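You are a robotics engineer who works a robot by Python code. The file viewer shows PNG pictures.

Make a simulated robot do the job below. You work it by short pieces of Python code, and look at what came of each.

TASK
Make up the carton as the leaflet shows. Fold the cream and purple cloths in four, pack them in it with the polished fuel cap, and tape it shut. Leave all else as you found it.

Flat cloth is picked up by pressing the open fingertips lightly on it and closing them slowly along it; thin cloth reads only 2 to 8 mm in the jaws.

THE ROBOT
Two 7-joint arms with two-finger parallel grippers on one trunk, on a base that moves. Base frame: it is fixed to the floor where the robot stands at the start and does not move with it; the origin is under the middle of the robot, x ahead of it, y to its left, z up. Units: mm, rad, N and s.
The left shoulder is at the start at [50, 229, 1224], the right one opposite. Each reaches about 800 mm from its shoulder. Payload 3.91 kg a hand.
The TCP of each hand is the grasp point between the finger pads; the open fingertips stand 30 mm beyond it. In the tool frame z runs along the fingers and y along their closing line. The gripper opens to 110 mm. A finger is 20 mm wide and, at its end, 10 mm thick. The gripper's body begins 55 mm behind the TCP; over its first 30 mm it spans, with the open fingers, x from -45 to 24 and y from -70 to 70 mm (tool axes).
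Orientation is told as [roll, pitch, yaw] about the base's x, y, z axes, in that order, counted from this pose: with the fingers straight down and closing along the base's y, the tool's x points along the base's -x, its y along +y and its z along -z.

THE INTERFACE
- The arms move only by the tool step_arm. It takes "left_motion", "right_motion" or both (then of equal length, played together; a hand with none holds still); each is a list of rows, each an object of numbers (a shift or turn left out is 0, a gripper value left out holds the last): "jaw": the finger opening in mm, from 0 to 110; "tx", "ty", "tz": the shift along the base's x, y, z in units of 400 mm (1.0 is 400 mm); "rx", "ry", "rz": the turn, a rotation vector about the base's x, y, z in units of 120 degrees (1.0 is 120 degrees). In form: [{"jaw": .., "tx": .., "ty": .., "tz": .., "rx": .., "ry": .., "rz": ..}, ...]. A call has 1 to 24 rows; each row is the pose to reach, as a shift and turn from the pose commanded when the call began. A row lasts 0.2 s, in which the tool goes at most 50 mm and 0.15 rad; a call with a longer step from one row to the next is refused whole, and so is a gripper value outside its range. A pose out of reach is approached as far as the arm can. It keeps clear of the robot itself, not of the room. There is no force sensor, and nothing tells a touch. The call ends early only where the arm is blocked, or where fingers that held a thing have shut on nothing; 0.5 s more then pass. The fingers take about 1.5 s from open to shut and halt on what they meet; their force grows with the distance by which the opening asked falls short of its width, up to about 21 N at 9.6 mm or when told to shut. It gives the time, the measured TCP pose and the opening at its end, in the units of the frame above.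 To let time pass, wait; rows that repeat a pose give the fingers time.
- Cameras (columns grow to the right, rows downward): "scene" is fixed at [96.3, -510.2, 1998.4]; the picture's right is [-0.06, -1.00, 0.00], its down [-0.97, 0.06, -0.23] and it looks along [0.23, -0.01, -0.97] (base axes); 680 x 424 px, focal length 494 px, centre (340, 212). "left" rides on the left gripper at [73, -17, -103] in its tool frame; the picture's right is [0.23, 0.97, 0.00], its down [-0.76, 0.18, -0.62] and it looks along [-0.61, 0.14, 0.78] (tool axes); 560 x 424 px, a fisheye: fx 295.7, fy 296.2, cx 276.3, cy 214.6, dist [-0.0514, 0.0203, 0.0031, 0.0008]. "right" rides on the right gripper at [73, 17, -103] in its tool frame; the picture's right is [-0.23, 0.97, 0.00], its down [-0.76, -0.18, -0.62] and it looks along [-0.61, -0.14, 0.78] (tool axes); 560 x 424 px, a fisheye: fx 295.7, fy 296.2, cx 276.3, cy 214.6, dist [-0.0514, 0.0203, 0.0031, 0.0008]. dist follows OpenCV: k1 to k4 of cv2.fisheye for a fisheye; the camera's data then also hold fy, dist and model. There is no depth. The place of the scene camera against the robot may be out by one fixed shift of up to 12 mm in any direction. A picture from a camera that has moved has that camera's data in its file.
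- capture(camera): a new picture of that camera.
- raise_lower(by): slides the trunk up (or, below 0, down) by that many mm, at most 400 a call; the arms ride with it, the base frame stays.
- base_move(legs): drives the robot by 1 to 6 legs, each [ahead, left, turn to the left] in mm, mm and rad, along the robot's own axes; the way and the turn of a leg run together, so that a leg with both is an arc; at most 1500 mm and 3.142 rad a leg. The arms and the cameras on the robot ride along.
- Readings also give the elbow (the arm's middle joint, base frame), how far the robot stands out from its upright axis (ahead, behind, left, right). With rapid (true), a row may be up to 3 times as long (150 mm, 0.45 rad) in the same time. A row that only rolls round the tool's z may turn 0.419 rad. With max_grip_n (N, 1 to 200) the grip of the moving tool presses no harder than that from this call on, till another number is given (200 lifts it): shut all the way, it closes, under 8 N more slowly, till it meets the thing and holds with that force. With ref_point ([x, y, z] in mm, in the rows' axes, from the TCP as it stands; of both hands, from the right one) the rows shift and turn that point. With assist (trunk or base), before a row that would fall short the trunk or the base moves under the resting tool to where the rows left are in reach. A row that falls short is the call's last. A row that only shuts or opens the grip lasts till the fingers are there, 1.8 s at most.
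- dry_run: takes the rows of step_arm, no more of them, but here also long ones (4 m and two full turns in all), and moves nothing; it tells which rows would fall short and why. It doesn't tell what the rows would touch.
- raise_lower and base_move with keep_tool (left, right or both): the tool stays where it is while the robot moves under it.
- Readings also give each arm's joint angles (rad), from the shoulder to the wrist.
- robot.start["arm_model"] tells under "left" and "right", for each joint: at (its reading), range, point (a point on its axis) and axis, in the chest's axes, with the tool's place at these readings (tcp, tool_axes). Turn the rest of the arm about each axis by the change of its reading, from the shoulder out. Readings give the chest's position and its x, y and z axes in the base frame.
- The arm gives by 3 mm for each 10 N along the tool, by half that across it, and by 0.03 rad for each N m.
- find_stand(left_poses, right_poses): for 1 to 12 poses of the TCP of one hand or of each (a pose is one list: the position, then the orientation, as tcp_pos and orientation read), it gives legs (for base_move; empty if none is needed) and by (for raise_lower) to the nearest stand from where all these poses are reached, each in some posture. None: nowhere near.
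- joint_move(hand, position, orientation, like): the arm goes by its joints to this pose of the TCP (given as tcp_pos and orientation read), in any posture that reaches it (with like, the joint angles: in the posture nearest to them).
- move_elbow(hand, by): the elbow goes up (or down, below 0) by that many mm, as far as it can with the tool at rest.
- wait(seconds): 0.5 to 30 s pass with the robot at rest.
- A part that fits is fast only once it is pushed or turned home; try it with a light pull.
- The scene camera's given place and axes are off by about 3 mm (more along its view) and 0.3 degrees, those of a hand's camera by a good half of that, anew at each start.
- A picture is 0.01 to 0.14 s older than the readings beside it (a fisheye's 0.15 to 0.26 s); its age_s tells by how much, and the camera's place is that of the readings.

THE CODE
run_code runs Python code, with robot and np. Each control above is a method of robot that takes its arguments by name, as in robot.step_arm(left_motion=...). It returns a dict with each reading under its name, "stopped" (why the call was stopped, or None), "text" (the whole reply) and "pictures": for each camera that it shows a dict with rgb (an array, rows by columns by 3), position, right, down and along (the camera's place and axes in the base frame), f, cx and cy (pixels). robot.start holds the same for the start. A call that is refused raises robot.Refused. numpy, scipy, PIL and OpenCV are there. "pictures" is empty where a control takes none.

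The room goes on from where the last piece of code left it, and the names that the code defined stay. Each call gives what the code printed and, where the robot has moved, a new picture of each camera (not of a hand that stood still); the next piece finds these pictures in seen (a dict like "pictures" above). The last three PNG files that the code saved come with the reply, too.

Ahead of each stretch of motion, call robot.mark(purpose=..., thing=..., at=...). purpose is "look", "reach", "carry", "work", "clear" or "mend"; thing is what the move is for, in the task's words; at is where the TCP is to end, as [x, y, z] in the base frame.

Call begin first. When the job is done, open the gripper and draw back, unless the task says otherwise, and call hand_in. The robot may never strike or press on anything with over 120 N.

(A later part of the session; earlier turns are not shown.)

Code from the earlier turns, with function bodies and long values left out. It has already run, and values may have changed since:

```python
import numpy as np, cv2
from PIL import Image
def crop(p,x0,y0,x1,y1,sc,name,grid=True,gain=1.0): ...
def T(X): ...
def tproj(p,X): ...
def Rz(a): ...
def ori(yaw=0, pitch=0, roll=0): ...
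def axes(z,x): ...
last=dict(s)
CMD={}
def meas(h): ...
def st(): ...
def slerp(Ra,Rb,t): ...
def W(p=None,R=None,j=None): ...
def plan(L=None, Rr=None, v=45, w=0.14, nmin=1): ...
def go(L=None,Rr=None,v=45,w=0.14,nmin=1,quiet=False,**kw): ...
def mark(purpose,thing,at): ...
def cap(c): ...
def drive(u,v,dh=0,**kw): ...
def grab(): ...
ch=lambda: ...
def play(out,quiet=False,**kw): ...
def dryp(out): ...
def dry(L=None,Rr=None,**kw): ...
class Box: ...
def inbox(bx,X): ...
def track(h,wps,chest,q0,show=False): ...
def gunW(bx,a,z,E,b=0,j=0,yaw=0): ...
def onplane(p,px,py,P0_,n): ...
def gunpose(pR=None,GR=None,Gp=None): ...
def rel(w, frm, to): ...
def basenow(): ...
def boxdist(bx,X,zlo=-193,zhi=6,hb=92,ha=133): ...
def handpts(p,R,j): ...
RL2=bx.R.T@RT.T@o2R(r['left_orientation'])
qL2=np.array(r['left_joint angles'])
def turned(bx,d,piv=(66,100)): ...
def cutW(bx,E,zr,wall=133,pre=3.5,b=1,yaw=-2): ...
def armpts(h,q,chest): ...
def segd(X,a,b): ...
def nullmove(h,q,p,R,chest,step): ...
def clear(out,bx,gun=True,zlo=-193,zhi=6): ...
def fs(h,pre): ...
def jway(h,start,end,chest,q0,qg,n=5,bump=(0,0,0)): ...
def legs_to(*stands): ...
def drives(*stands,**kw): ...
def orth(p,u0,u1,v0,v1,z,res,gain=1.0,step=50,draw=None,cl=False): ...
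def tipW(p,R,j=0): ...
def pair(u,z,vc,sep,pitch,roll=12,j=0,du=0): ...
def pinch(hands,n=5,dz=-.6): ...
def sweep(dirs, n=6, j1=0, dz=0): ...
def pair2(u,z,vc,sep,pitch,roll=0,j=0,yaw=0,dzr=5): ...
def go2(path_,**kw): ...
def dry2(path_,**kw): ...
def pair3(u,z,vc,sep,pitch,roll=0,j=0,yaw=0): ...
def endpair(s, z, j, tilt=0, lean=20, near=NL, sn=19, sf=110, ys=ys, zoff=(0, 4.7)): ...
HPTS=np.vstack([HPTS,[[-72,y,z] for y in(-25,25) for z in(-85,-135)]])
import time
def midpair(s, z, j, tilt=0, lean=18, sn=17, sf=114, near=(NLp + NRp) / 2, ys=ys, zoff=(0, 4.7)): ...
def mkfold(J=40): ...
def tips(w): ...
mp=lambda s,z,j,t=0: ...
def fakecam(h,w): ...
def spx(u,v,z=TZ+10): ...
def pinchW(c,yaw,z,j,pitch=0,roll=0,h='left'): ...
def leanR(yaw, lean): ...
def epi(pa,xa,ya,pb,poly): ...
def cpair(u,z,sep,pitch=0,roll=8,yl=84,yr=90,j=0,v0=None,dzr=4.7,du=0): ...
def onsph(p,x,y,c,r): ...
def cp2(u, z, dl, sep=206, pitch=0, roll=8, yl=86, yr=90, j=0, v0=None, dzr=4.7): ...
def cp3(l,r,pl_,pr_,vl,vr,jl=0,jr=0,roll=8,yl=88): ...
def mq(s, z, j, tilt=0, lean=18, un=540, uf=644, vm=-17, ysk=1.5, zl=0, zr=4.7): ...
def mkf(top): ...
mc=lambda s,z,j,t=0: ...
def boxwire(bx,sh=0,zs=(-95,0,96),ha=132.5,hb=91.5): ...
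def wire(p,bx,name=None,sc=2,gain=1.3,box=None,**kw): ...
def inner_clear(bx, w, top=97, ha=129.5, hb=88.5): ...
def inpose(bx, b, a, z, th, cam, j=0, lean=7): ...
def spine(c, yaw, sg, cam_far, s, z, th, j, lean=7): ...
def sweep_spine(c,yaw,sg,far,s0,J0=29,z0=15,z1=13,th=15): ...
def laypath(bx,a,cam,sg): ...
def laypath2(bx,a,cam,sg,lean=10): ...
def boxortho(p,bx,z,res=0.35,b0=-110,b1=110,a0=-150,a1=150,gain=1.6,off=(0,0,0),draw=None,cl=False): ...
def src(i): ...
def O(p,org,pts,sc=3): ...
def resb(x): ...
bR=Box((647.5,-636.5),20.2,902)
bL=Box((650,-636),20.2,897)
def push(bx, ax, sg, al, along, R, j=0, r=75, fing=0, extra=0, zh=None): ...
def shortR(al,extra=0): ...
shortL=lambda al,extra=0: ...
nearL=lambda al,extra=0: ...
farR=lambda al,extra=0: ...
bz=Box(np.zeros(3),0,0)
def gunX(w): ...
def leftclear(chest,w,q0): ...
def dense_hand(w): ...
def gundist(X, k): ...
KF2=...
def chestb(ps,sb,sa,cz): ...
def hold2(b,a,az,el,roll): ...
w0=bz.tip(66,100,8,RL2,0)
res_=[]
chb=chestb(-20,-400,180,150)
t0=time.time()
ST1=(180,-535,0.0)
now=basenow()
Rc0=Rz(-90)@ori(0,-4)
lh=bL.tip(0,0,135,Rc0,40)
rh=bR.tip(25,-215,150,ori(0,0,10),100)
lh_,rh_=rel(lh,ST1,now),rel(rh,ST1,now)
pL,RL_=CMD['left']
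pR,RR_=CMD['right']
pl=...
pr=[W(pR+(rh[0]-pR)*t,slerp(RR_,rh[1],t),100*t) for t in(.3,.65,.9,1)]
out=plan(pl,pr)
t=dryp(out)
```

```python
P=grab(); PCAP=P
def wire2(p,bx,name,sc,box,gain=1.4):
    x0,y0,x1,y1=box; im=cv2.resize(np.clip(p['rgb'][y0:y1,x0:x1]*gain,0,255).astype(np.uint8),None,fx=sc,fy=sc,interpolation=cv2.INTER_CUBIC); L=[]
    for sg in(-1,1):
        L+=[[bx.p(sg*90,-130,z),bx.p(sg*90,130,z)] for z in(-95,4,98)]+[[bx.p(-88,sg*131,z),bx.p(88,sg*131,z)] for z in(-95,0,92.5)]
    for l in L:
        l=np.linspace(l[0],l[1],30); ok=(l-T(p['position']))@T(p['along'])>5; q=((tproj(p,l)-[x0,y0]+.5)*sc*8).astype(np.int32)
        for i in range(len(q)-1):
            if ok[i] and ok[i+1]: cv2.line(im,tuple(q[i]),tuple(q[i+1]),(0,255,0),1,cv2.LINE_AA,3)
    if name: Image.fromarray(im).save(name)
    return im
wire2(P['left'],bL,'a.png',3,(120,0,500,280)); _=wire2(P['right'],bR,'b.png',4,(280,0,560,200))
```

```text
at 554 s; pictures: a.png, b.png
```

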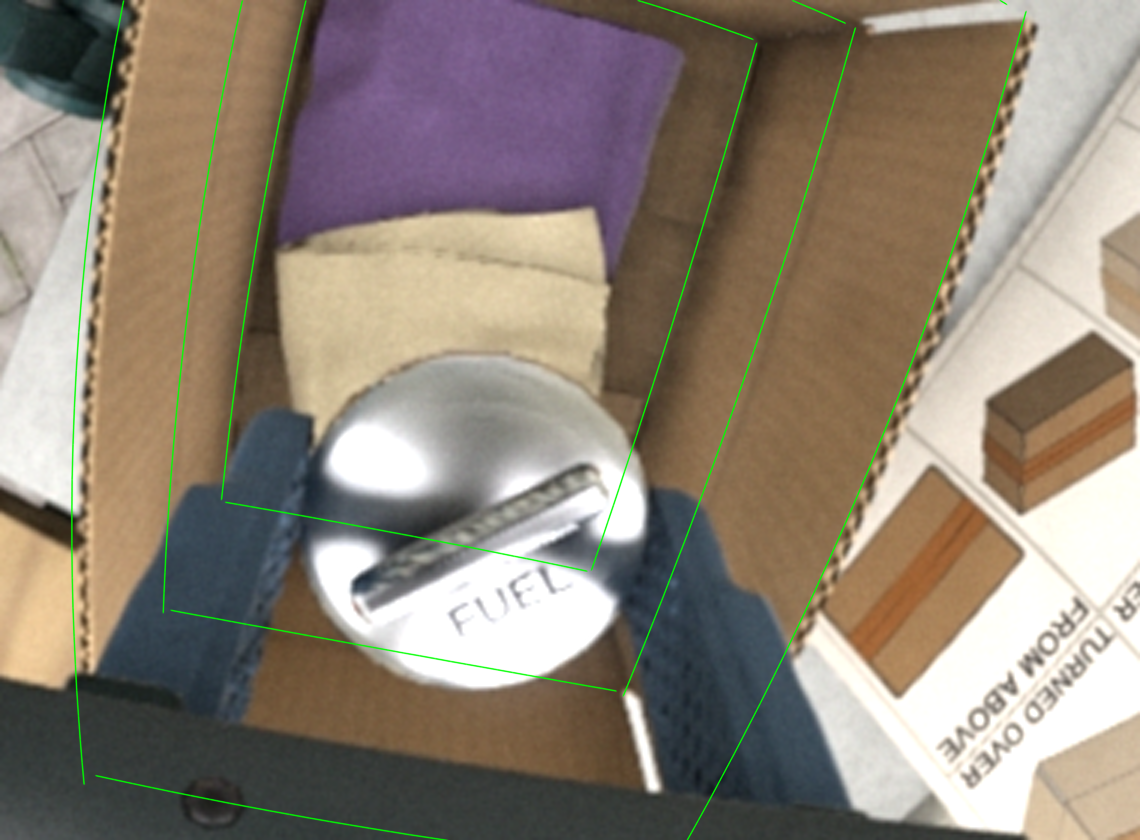

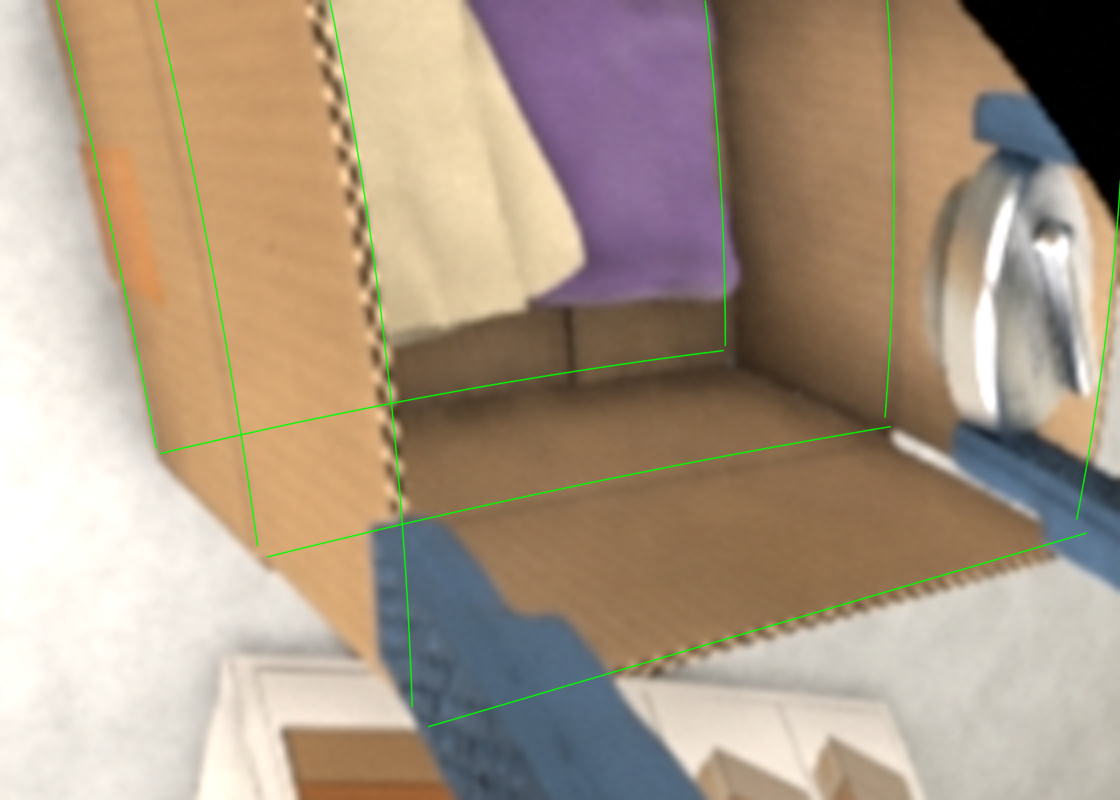

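```python
bL=Box(bL.p(2.5,0,0),20.2,897); bR=Box(bR.p(2,-1,0),20.2,902)
dn=[bL.tip(0,0,z,Rc0,40) for z in(100,0,-50,-68)]
print([inner_clear(bL,(w_[0],w_[1],70),top=99) for w_ in dn])
t=dry(dn); mark('carry','polished fuel cap',dn[-1][0])
if 'every row' in t: go(dn,v=[35,35,25,9])
```

```text
[41.5, 18.5, 18.5, 18.5]
every row is in reach
left p [ 652.9 -637.2  858.8] err [-0.2 -0.1 -0.1] rerr [-0.2 -0.1 -0.1] z [-0.02  0.06 -1.  ] x [-0.34  0.94  0.07] w 56.8 q [ 1.27 -0.21 -1.66  0.88  1.35 -1.43 -0.08] elb [ 516. -392. 1114.]
right p [ 745.9 -839.1 1081. ] err [ 0.1 -0.8 -0.2] rerr [-0.   0.  -0.1] z [-0.06  0.16 -0.99] x [-0.94 -0.34  0.  ] w 100.5 q [ 1.8   0.72 -1.78  1.09  1.92 -1.6   0.  ] elb [ 469. -954. 1256.]
base [ 178. -535.] -0.005 chest [ 180. -535. 1204.] out [630.0, 300.0, 300.0, 480.0] t 556.5 stopped None
at 556 s; pictures: scene, left
```

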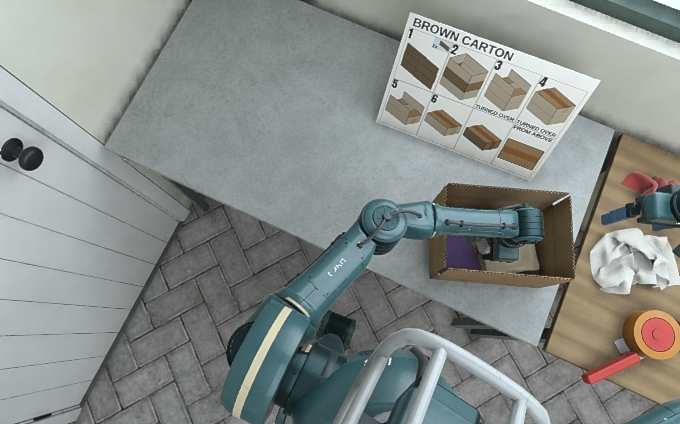

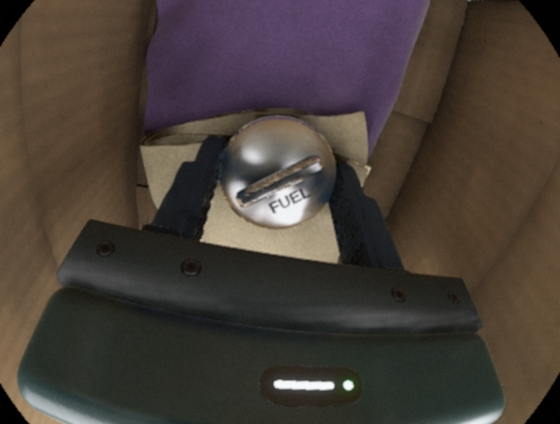

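```python
mark('clear','polished fuel cap',bL.tip(0,0,120,Rc0,70)[0])
go([bL.tip(0,0,-71,Rc0,58),bL.tip(0,0,-70,Rc0,72),bL.tip(0,0,-40,Rc0,72),bL.tip(0,8,50,Rc0,60),bL.tip(0,25,118,Rz(-90)@ori(0,2),40)],v=[10,10,25,45,45])
def shortR(al,extra=0):
    return push(bR,'a',-1,al,35,ori(0,0,12*(1-min(al,90)/90)**0.7 if al<90 else 0),110,r=72,fing=-1,extra=extra)
def fingers(bx,w):
    p,R,j=w; return [inbox(bx,p+R@[0,s*(j/2+5),30]).round() for s in(-1,1)]
for al in(0,15,30,45,60,75,90):
    a,b=shortL(al),shortR(al); t=np.radians(al)
    print(al,'L',inbox(bL,a[0]+30*a[1][:,2]).round(),'R',fingers(bR,b),'left flap edge',(round(131-92*np.sin(t)),round(92*np.cos(t))),'gap',np.linalg.norm(dense_hand(a)[:,None]-dense_hand(b)[None],axis=-1).min().round())
```

```text
left p [ 642.8 -611.  1045. ] err [-0.5 -0.3  0. ] rerr [ 0.1 -0.3 -0.1] z [ 0.02 -0.03 -1.  ] x [-0.34  0.94 -0.03] w 40.3 q [ 1.57  0.02 -1.46  1.32  1.53 -1.64  0.08] elb [ 541. -323. 1204.]
right p [ 745.9 -839.2 1080.9] err [ 0.1 -1.  -0.3] rerr [-0.   0.  -0.1] z [-0.06  0.16 -0.99] x [-0.94 -0.34  0.  ] w 100.5 q [ 1.8   0.72 -1.78  1.09  1.92 -1.6   0.  ] elb [ 469. -954. 1256.]
base [ 178. -535.] -0.005 chest [ 180. -535. 1203.] out [630.0, 300.0, 300.0, 480.0] t 558.8 stopped None
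0 L [ -5. 141.  48.] R [array([  35., -137.,   72.]), array([ 35., -20.,  97.])] left flap edge (131, 92) gap 155.0
15 L [ -5. 127.  49.] R [array([  35., -118.,   71.]), array([35., -0., 93.])] left flap edge (107, 89) gap 122.0
30 L [ -5. 112.  45.] R [array([  35., -100.,   65.]), array([35., 19., 84.])] left flap edge (85, 80) gap 90.0
45 L [ -5. 100.  37.] R [array([ 35., -83.,  54.]), array([35., 36., 70.])] left flap edge (66, 65) gap 61.0
60 L [-5. 90. 26.] R [array([ 35., -70.,  39.]), array([35., 49., 51.])] left flap edge (51, 46) gap 40.0
75 L [-5. 86. 17.] R [array([ 35., -62.,  21.]), array([35., 58., 28.])] left flap edge (42, 24) gap 23.0
90 L [-5. 83.  7.] R [array([ 35., -59.,   1.]), array([35., 61.,  1.])] left flap edge (39, 0) gap 18.0
at 559 s; pictures: scene, left
```

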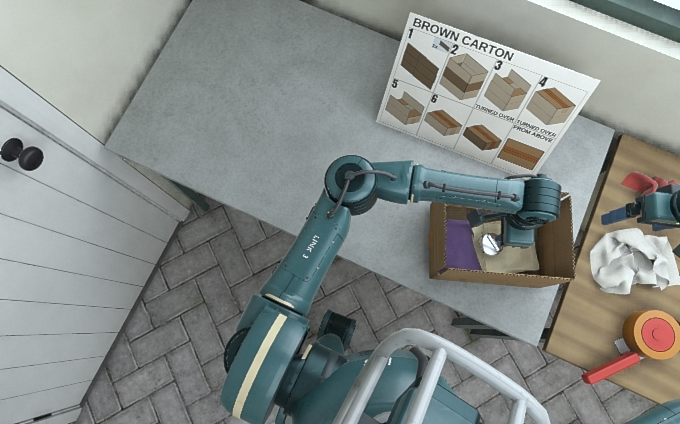

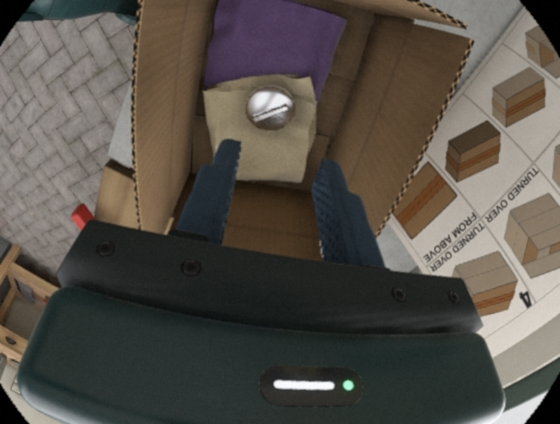

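```python
RLs=ori(-90,0,-34)
shortL=lambda al,extra=0: push(bL,'a',1,al,-5,RLs,0,r=48-6*min(al,90)/90,extra=extra)
sl,sr=shortL(0,9),shortR(0,7)
pl=[bL.tip(-2,105,128,ori(-90,0,-16),10),bL.tip(-5,160,104,RLs,0),sl]
pr=[W(CMD['right'][0]*.6+sr[0]*.4+[0,0,18],slerp(CMD['right'][1],sr[1],.5),110),W(sr[0]+[0,0,48],sr[1],110),sr]
out=plan(pl,pr,v=[35,35,25]); print([int(np.linalg.norm(dense_hand(a)[:,None]-dense_hand(b)[None],axis=-1).min()) for a,b in zip(out['left'],out['right'])])
print([fingers(bR,b) for b in pr])
fl=[shortL(al) for al in(0,14,30,46,61,75,86,92,93)]; fr=[shortR(al) for al in(0,8,20,34,48,62,75,85,92)]
t=dry(pl+fl,pr+fr); mark('reach','carton',sl[0])
if 'every row' in t: play(out)
```

```text
[140, 160, 180, 187, 183, 178, 175, 172, 170]
[[array([  26., -223.,  130.]), array([  26., -106.,  153.])], [array([  35., -144.,  120.]), array([ 35., -27., 145.])], [array([  35., -144.,   72.]), array([ 35., -27.,  97.])]]
every row is in reach
left p [ 589.8 -481.3  970.1] err [-0.4 -0.8  0.2] rerr [ 0.2 -0.1 -0.1] z [ 0.19 -0.52 -0.83] x [-0.28  0.78 -0.56] w 0.0 q [ 1.16  0.79 -1.37  2.1   1.24 -1.04  0.06] elb [ 447. -101. 1115.]
right p [ 714.4 -711.8 1015.8] err [ 0.1 -0.8 -0. ] rerr [-0.2 -0.1 -0.1] z [-0.07  0.19 -0.98] x [-0.94 -0.34  0.  ] w 110.0 q [ 1.7   0.62 -1.78  1.36  1.89 -1.39  0.34] elb [ 491. -930. 1233.]
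base [ 178. -535.] -0.005 chest [ 180. -535. 1204.] out [600.0, 300.0, 500.0, 460.0] t 561.1 stopped None
at 561 s; pictures: scene, right, left
```

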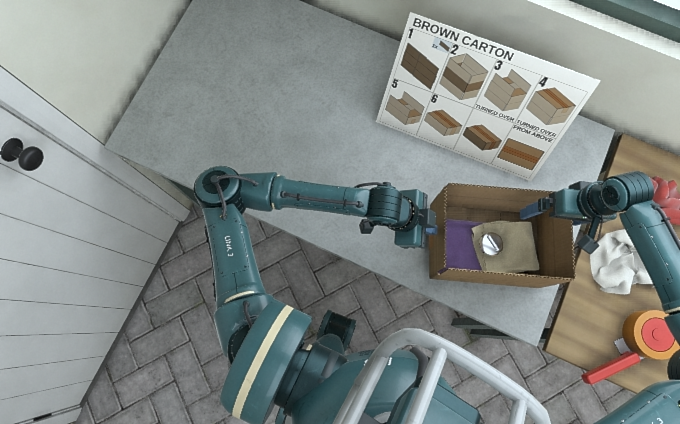

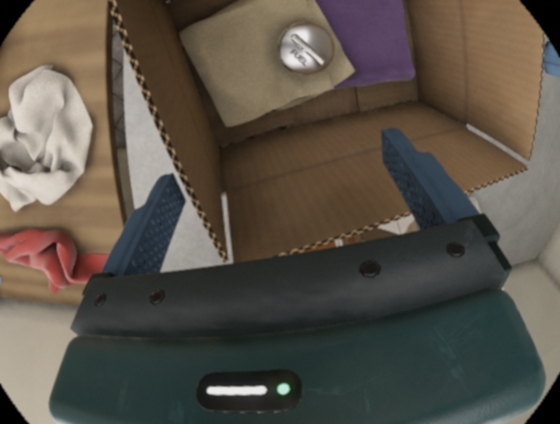

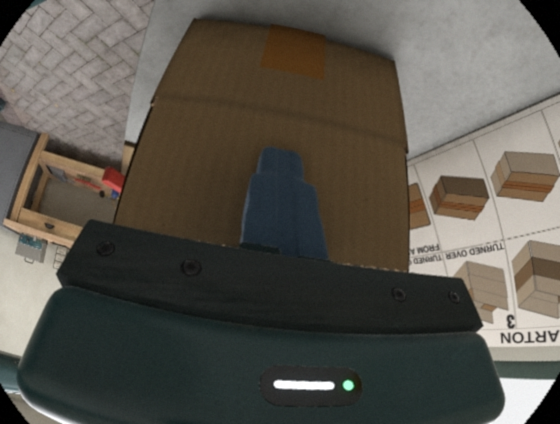

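```python
PPACK=grab()
mark('work','carton',fr[-1][0])
go(fl[:5],fr[:5],v=14)
```

```text
left p [ 610.6 -532.7  948.3] err [1.1 0.4 3.1] rerr [-0.  -0.3  0.2] z [ 0.2  -0.52 -0.83] x [-0.29  0.78 -0.56] w 0.0 q [ 1.14  0.6  -1.4   1.94  1.15 -1.03  0.11] elb [ 476. -149. 1096.]
right p [ 691.4 -649.2  991.3] err [ 0.3 -1.5  0.8] rerr [-0.2 -0.4 -0.1] z [-0.04  0.11 -0.99] x [-0.94 -0.34 -0.  ] w 110.0 q [ 1.7   0.5  -1.84  1.47  1.8  -1.31  0.57] elb [ 508. -897. 1234.]
base [ 178. -535.] -0.005 chest [ 180. -535. 1203.] out [570.0, 300.0, 450.0, 430.0] t 563.2 stopped None
at 563 s; pictures: scene, right, left
```

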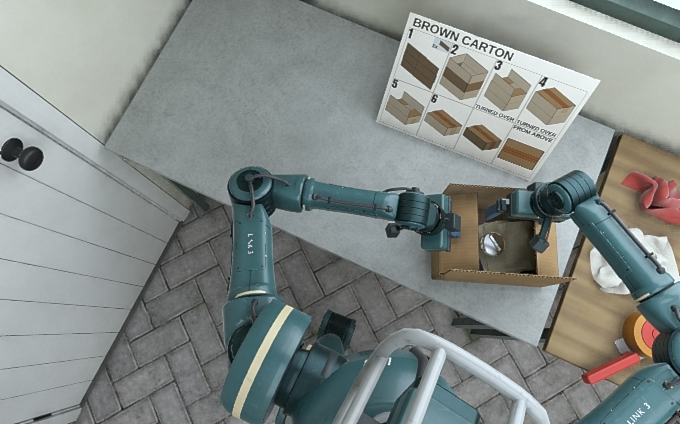

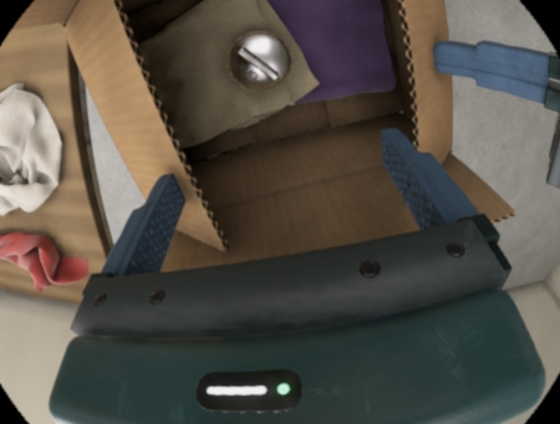

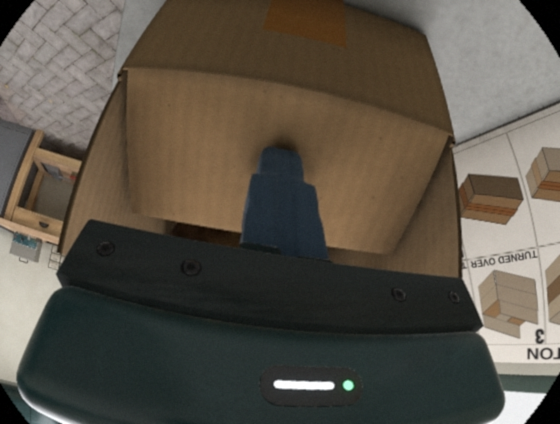

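```python
P=grab(); Rq,Lq=P['right'],P['left']
crop(Rq,330,0,540,240,5,'a.png',gain=1.5)
print('left flap far corner',[inbox(bL,onplane(Lq,*q,bL.p(87,0,0),bL.R[:,0])).round() for q in((397,255),(449,139))],'near',[inbox(bL,onplane(Lq,*q,bL.p(-87,0,0),bL.R[:,0])).round() for q in((133,216),(127,70))])
print('right flap far corner',[inbox(bR,onplane(Rq,*q,bR.p(87,0,0),bR.R[:,0])).round() for q in((226,250),(168,228))])
print('tips',inbox(bL,meas('left')[0]+30*meas('left')[1][:,2]).round(),fingers(bR,(*meas('right'),110)))
_=wire2(Lq,bL,'b.png',3,(50,0,480,280))
```

```text
left flap far corner [array([87., 67., 57.]), array([ 87., 127.,   1.])] near [array([-87.,  44.,  55.]), array([-87., 126.,   5.])]
right flap far corner [array([ 87., -68.,  53.]), array([  87., -119.,   11.])]
tips [-4. 94. 26.] [array([ 35., -82.,  53.]), array([35., 37., 67.])]
at 563 s; pictures: a.png, b.png
```

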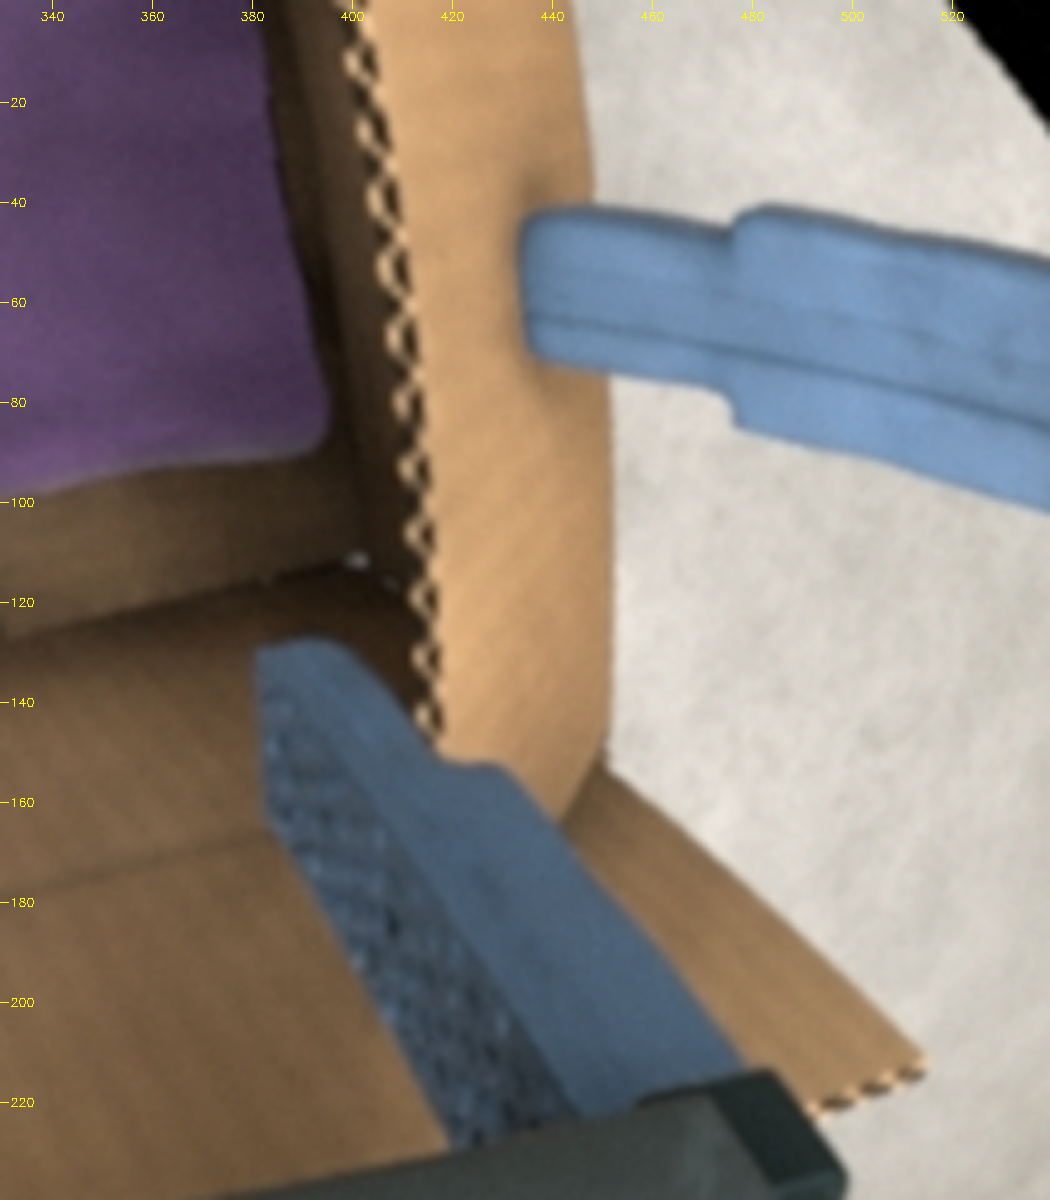

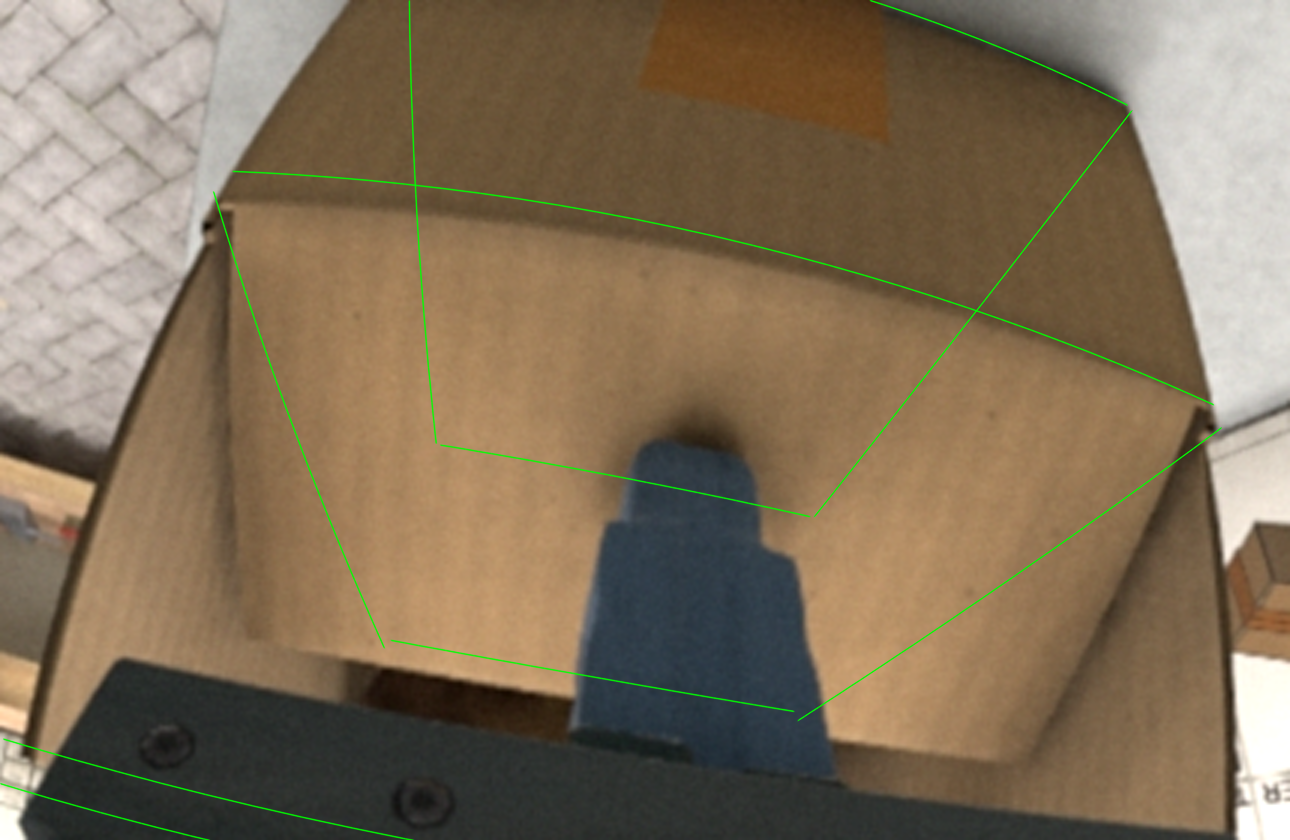

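```python
shortL=lambda al,extra=0: push(bL,'a',1,al,-5,RLs,0,r=48-5*min(al,90)/90,extra=extra,zh=2)
fl=[shortL(al) for al in(74,85,92,94,94)]; fr=[shortR(al) for al in(53,62,73,83,90)]
print([int(np.linalg.norm(dense_hand(a)[:,None]-dense_hand(b)[None],axis=-1).min()) for a,b in zip(fl,fr)])
go(fl,fr,v=11)
```

```text
[53, 43, 32, 21, 19]
left p [ 611.1 -539.   929.7] err [-0.5 -0.1  1.2] rerr [ 0.1 -0.1  0. ] z [ 0.19 -0.52 -0.83] x [-0.29  0.78 -0.56] w 0.0 q [ 1.11  0.57 -1.42  1.9   1.12 -1.    0.1 ] elb [ 477. -156. 1087.]
right p [ 682.  -624.5  935.8] err [-0.2 -0.7  2.3] rerr [-0.2  0.  -0. ] z [-0. -0. -1.] x [-0.94 -0.34  0.  ] w 109.5 q [ 1.64  0.37 -1.93  1.46  1.68 -1.25  0.7 ] elb [ 524. -861. 1219.]
base [ 178. -535.] -0.005 chest [ 180. -535. 1205.] out [550.0, 300.0, 440.0, 390.0] t 565.4 stopped None
at 565 s; pictures: scene, right, left
```

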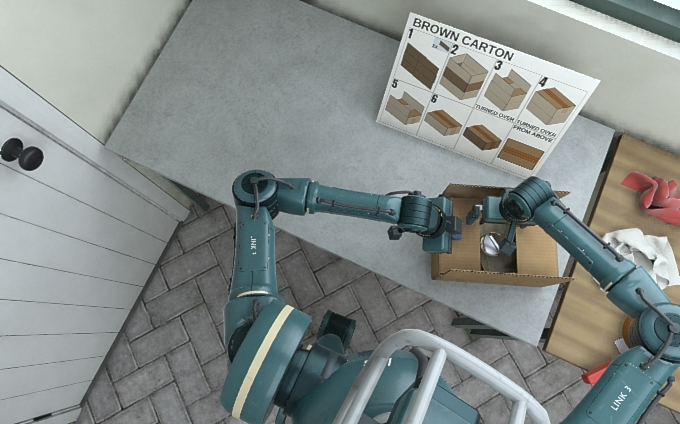

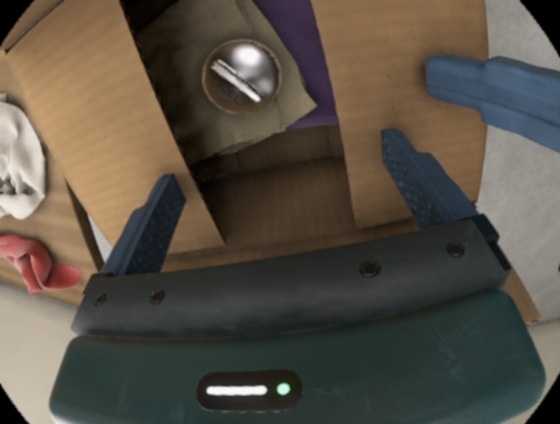

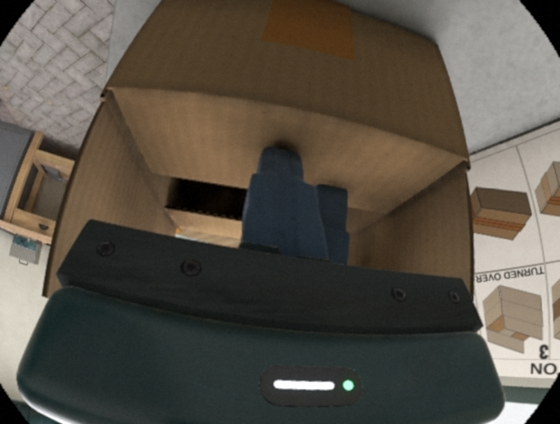

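```python
import inspect, time
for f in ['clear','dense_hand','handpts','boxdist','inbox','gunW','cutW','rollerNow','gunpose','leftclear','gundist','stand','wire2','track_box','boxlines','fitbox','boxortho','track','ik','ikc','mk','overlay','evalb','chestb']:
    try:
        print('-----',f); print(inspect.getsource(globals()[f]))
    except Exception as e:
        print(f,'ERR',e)
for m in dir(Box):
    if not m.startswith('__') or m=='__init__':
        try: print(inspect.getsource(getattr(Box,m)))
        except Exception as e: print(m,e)
st()
for c in ('scene','left','right'):
    p=cap(c); Image.fromarray(cv2.resize(p['rgb'],None,fx=1.7,fy=1.7,interpolation=cv2.INTER_CUBIC)).save(c+'_now.png')
```

```text
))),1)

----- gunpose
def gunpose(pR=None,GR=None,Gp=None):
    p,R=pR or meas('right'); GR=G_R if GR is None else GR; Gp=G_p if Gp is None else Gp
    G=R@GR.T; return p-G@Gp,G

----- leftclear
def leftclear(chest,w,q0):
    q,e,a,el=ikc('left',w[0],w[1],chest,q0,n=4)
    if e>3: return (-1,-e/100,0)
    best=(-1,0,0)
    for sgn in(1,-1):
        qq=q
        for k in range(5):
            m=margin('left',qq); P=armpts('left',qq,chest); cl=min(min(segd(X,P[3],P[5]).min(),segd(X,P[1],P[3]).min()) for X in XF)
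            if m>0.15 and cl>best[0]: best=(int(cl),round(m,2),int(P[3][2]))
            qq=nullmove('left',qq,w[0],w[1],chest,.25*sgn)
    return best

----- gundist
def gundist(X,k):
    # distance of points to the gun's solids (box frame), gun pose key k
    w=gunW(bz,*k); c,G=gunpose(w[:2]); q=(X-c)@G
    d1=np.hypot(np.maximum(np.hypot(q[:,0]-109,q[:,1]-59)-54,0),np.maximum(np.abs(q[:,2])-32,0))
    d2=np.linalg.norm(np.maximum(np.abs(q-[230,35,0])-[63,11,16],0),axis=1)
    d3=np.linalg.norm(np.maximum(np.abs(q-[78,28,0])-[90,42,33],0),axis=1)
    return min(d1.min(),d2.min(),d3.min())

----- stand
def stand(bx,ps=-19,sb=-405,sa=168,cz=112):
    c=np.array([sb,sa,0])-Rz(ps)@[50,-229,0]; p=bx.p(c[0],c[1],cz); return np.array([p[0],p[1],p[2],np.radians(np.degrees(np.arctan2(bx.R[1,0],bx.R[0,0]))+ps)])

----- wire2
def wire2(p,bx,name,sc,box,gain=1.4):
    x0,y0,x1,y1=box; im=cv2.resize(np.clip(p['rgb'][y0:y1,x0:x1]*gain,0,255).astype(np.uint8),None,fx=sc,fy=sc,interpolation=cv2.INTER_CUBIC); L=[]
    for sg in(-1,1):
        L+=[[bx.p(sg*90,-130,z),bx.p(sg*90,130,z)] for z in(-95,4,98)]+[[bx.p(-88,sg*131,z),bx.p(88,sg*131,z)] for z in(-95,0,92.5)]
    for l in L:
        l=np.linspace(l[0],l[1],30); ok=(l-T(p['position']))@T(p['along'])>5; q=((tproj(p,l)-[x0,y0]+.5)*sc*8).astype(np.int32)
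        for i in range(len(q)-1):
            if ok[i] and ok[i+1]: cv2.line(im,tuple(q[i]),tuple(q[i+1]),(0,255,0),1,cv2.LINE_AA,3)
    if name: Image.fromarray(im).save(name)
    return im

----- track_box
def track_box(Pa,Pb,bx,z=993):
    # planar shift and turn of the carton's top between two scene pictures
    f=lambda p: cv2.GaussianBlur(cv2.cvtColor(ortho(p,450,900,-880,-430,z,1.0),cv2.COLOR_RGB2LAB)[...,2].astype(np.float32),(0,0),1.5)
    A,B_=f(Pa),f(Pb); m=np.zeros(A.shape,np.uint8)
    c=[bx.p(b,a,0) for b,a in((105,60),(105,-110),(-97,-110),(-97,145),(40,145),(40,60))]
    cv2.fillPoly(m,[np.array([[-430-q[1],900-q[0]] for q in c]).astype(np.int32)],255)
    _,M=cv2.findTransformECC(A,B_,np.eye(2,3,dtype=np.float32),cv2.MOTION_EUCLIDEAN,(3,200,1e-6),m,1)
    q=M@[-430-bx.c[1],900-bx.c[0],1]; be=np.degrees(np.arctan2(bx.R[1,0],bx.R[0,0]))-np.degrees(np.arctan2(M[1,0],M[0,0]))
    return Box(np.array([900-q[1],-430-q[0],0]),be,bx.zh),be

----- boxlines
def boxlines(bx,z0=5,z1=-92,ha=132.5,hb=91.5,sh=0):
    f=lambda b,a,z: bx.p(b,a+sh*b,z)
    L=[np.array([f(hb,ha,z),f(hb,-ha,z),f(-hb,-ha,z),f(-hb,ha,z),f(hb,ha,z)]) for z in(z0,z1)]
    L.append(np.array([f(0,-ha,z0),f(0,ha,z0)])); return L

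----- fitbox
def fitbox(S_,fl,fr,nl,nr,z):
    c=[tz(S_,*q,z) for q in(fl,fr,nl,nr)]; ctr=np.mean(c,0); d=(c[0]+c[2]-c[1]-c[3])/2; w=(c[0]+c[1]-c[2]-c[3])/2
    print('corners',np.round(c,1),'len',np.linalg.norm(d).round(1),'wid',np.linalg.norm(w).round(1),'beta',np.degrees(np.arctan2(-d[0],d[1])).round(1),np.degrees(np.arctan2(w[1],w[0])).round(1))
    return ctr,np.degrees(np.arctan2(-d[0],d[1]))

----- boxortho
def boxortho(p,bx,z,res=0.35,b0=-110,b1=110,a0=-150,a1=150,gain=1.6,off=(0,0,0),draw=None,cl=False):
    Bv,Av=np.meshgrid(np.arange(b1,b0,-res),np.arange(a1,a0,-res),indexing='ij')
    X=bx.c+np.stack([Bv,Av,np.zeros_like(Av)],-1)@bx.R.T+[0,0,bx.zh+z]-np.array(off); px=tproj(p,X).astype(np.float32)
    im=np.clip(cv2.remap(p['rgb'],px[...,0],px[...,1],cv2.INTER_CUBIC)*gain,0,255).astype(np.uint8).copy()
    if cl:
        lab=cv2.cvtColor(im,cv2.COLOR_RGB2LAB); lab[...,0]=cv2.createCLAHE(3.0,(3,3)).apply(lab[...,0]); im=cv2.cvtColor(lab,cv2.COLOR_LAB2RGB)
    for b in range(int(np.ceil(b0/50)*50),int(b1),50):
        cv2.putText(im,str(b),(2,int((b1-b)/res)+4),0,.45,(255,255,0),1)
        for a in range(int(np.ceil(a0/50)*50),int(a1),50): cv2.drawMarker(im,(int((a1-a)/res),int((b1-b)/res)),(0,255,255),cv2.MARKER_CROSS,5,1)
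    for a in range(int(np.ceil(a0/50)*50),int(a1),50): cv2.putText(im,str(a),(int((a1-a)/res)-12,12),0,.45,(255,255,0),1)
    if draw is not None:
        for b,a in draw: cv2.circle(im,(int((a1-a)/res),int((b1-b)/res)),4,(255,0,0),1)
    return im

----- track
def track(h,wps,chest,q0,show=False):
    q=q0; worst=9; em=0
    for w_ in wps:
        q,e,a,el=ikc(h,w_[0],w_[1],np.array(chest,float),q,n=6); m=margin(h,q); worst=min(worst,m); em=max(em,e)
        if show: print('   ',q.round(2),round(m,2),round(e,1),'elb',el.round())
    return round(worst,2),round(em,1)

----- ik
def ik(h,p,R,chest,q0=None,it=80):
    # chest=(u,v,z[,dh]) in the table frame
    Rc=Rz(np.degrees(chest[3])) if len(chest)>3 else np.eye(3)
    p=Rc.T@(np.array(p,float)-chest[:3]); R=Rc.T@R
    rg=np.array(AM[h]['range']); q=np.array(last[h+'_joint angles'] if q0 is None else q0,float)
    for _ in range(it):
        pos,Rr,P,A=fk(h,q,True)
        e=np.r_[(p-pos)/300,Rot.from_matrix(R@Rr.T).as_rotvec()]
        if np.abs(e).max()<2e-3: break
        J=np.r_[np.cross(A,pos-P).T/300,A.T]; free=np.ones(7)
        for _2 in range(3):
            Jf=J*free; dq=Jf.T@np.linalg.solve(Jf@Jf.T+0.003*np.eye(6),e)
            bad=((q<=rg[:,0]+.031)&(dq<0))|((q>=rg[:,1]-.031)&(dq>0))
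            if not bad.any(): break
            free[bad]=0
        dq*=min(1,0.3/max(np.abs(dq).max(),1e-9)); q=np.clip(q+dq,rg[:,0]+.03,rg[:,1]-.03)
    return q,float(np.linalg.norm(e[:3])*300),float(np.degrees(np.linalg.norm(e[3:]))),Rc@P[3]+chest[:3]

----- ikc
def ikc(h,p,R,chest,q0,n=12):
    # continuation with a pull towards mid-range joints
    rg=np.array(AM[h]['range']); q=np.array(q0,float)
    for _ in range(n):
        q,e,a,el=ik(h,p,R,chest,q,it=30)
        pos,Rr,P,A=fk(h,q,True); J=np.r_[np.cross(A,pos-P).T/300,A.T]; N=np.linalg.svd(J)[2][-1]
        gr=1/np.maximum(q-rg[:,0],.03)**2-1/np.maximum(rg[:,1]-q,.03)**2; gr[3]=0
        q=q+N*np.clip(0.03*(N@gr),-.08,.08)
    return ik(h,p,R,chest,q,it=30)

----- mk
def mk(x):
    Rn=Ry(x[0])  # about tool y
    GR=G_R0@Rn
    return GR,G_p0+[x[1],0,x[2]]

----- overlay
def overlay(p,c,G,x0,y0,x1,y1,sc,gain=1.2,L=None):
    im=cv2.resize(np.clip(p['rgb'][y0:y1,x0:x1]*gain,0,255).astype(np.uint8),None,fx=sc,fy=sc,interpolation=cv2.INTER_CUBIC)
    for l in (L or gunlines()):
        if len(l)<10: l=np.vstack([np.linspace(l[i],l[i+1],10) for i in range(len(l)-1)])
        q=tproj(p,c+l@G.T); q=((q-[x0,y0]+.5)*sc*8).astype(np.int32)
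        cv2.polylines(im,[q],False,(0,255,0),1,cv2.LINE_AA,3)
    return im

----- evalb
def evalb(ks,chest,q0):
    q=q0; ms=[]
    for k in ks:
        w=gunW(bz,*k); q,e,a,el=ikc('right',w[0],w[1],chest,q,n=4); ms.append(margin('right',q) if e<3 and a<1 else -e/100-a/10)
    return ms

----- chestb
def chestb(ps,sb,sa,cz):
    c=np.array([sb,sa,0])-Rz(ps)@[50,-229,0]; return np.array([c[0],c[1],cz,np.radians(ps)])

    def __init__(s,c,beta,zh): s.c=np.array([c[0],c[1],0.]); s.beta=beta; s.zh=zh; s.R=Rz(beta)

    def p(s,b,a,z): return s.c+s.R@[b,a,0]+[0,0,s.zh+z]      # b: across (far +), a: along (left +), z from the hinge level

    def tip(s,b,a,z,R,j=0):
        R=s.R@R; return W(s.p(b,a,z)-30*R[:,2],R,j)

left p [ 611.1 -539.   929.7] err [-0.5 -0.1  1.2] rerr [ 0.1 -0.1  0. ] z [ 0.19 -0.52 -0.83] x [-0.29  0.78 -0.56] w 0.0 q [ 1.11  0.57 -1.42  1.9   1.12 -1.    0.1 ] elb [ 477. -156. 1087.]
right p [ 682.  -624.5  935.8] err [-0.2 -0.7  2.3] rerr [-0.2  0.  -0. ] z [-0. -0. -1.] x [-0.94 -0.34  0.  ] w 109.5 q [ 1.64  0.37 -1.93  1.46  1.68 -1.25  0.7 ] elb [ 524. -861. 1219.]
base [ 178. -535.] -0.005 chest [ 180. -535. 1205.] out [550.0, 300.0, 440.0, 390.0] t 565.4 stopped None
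at 565 s; pictures: scene_now.png, left_now.png, right_now.png
```

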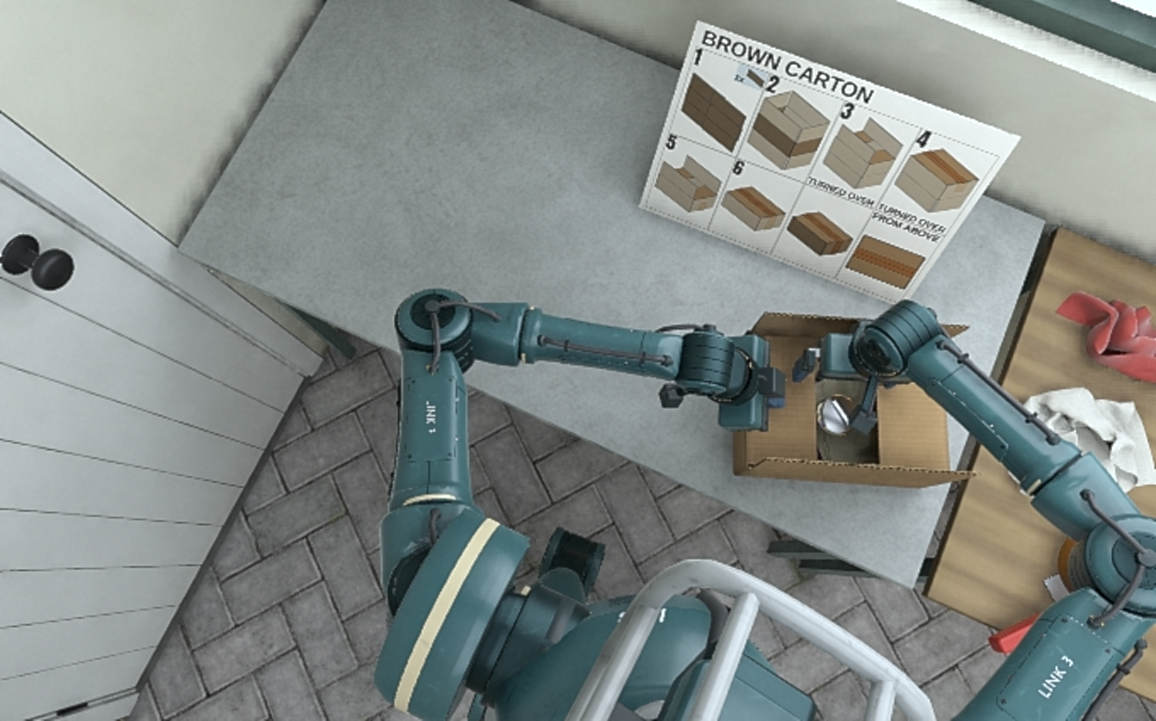

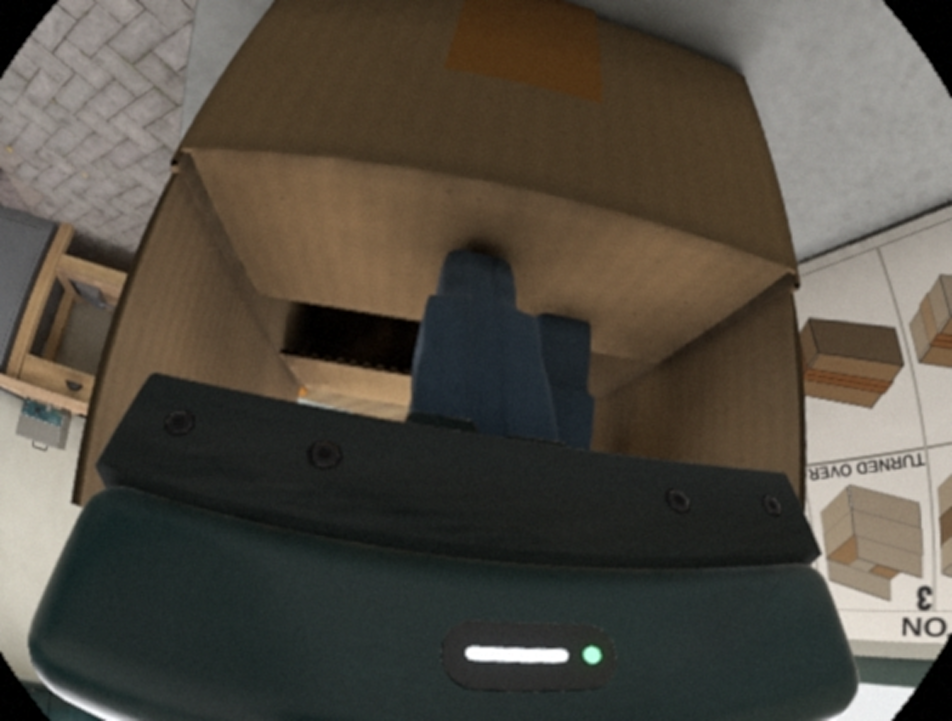

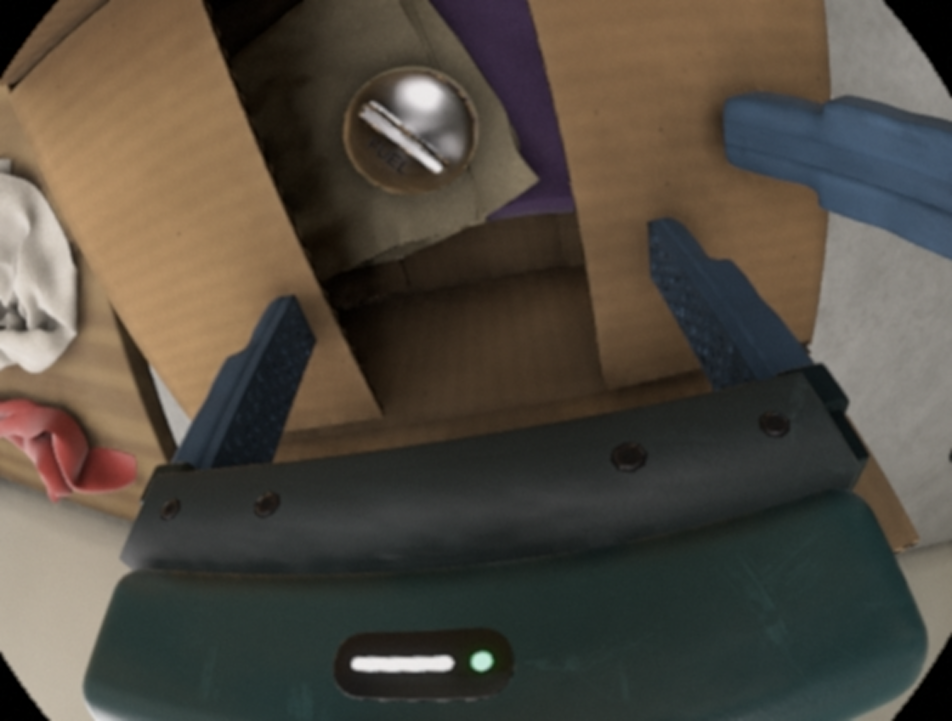

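```python
print(fingers(bL,CMD['left']+(0,)), fingers(bR,CMD['right']+(110,)))
wl=[bL.tip(-14,135,38,RLs,0),bL.tip(-65,158,54,RLs,0),bL.tip(-108,150,59,RLs,0),nearL(0,8)]+[nearL(a) for a in (15,30,45,60,75,86)]
def flapdist(bx,X,sg,al):
    t=np.radians(al); q=(X-bx.c)@bx.R-[0,0,bx.zh]-[sg*90,0,4]
    d=np.array([-sg*np.sin(t),0,np.cos(t)]); n=np.array([sg*np.cos(t),0,np.sin(t)])
    e=np.stack([np.maximum(np.abs(q@d-47)-47,0),np.maximum(np.abs(q[:,1])-132,0),np.maximum(np.abs(q@n)-1.5,0)],1)
    return np.linalg.norm(e,axis=1).min()
def finehand(w):
    p,R,j=w
    f=[[x,y,z] for x in np.linspace(-45,24,5) for y in np.linspace(-70,70,15) for z in(-55,-70,-85)]
    g=[[x,s*(j/2+d),z] for x in(-10,0,10) for s in(-1,1) for d in(0,10) for z in np.linspace(30,-55,12)]
    return np.vstack([handpts(p,R,j),p+np.array(f+g)@R.T])
out=plan(wl,None,v=[40,45,45,35]+[20]*6)
XR=finehand(CMD['right']+(110,))
for w in out['left']:
    X=finehand(w); print(inbox(bL,w[0]+30*w[1][:,2]).round(),round(flapdist(bL,X,-1,0)),round(flapdist(bL,X,1,0)),round(np.linalg.norm(X[:,None]-XR[None],axis=-1).min()))
print([round(flapdist(bR,XR,-1,a)) for a in range(0,91,10)])
t=dryp(out)
```

```text
[array([-10.,  88.,   7.]), array([ 0., 88.,  7.])] [array([ 35., -59.,   1.]), array([35., 61.,  1.])]
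[-10. 111.  22.] 14 30 42
[-14. 135.  38.] 38 50 64
[-39. 146.  46.] 38 77 86
[-65. 158.  54.] 21 105 102
[-108.  150.   59.] 11 141 106
[-109.  124.   59.] 5 136 86
[-110.   98.   59.] 6 132 69
[-99.  98.  60.] 0 122 63
[-88.  98.  60.] 1 112 57
[-74.  98.  58.] 3 98 51
[-60.  98.  52.] 17 83 46
[-48.  98.  41.] 20 70 41
[-39.  98.  27.] 8 58 38
[-36.  98.  16.] 5 54 38
[34, 24, 24, 34, 41, 36, 33, 26, 22, 21]
every row is in reach
at 565 s; pictures: scene
```

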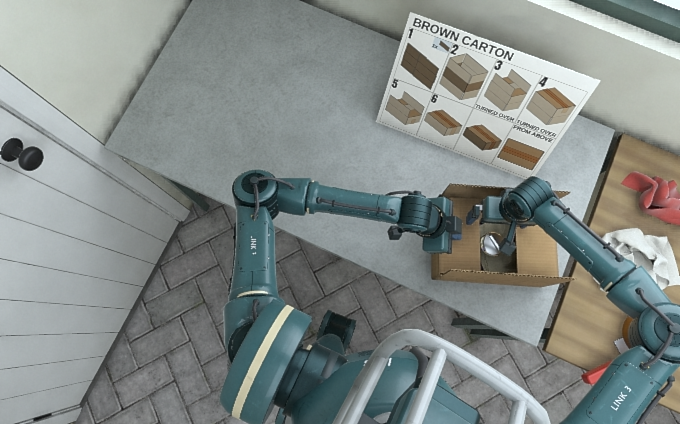

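```python
wl=[bL.tip(-14,135,38,RLs,0),bL.tip(-68,160,54,RLs,0),bL.tip(-113,150,59,RLs,0),nearL(0,11)]
mark('reach','carton long flap',wl[-1][0])
ok=go(wl,v=[35,45,45,35],quiet=True)
if ok:
    wl=[nearL(a) for a in (12,28,44,60,74,84)]
    mark('work','carton long flap',wl[-1][0])
    go(wl,v=20)
    print(fingers(bL,meas('left')+(0,)))
```

```text
left p [ 581.5 -540.6  945.2] err [ 2.7 -0.7  5.5] rerr [-0.6 -1.   0.2] z [ 0.21 -0.53 -0.82] x [-0.28  0.77 -0.57] w 0.0 q [ 1.12  0.61 -1.42  2.04  1.05 -1.04  0.22] elb [ 473. -147. 1090.]
right p [ 682.7 -623.8  935.5] err [ 0.5 -0.   2. ] rerr [ 0.1 -0.1 -0.1] z [ 0.  0. -1.] x [-0.94 -0.34 -0.  ] w 109.8 q [ 1.64  0.38 -1.93  1.46  1.68 -1.25  0.7 ] elb [ 523. -862. 1218.]
base [ 178. -535.] -0.005 chest [ 180. -535. 1203.] out [550.0, 300.0, 450.0, 390.0] t 569.5 stopped None
[array([-38.,  96.,  24.]), array([-28.,  96.,  24.])]
at 569 s; pictures: scene, left
```

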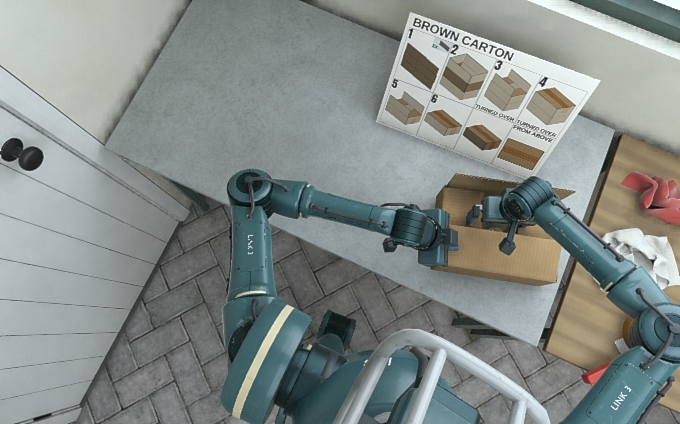

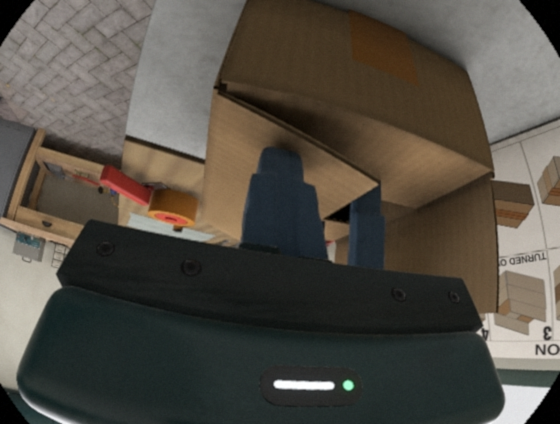

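```python
PA=grab(); Rn=cap('right')
crop(PA['scene'],410,150,590,310,6,'a.png',gain=1.2)
Image.fromarray(cv2.resize(np.clip(Rn['rgb']*1.3,0,255).astype(np.uint8),None,fx=1.8,fy=1.8,interpolation=cv2.INTER_CUBIC)).save('b.png')
wire2(PA['left'],bL,'c.png',2,(0,0,560,424))
```

```text
at 569 s; pictures: a.png, b.png, c.png
```

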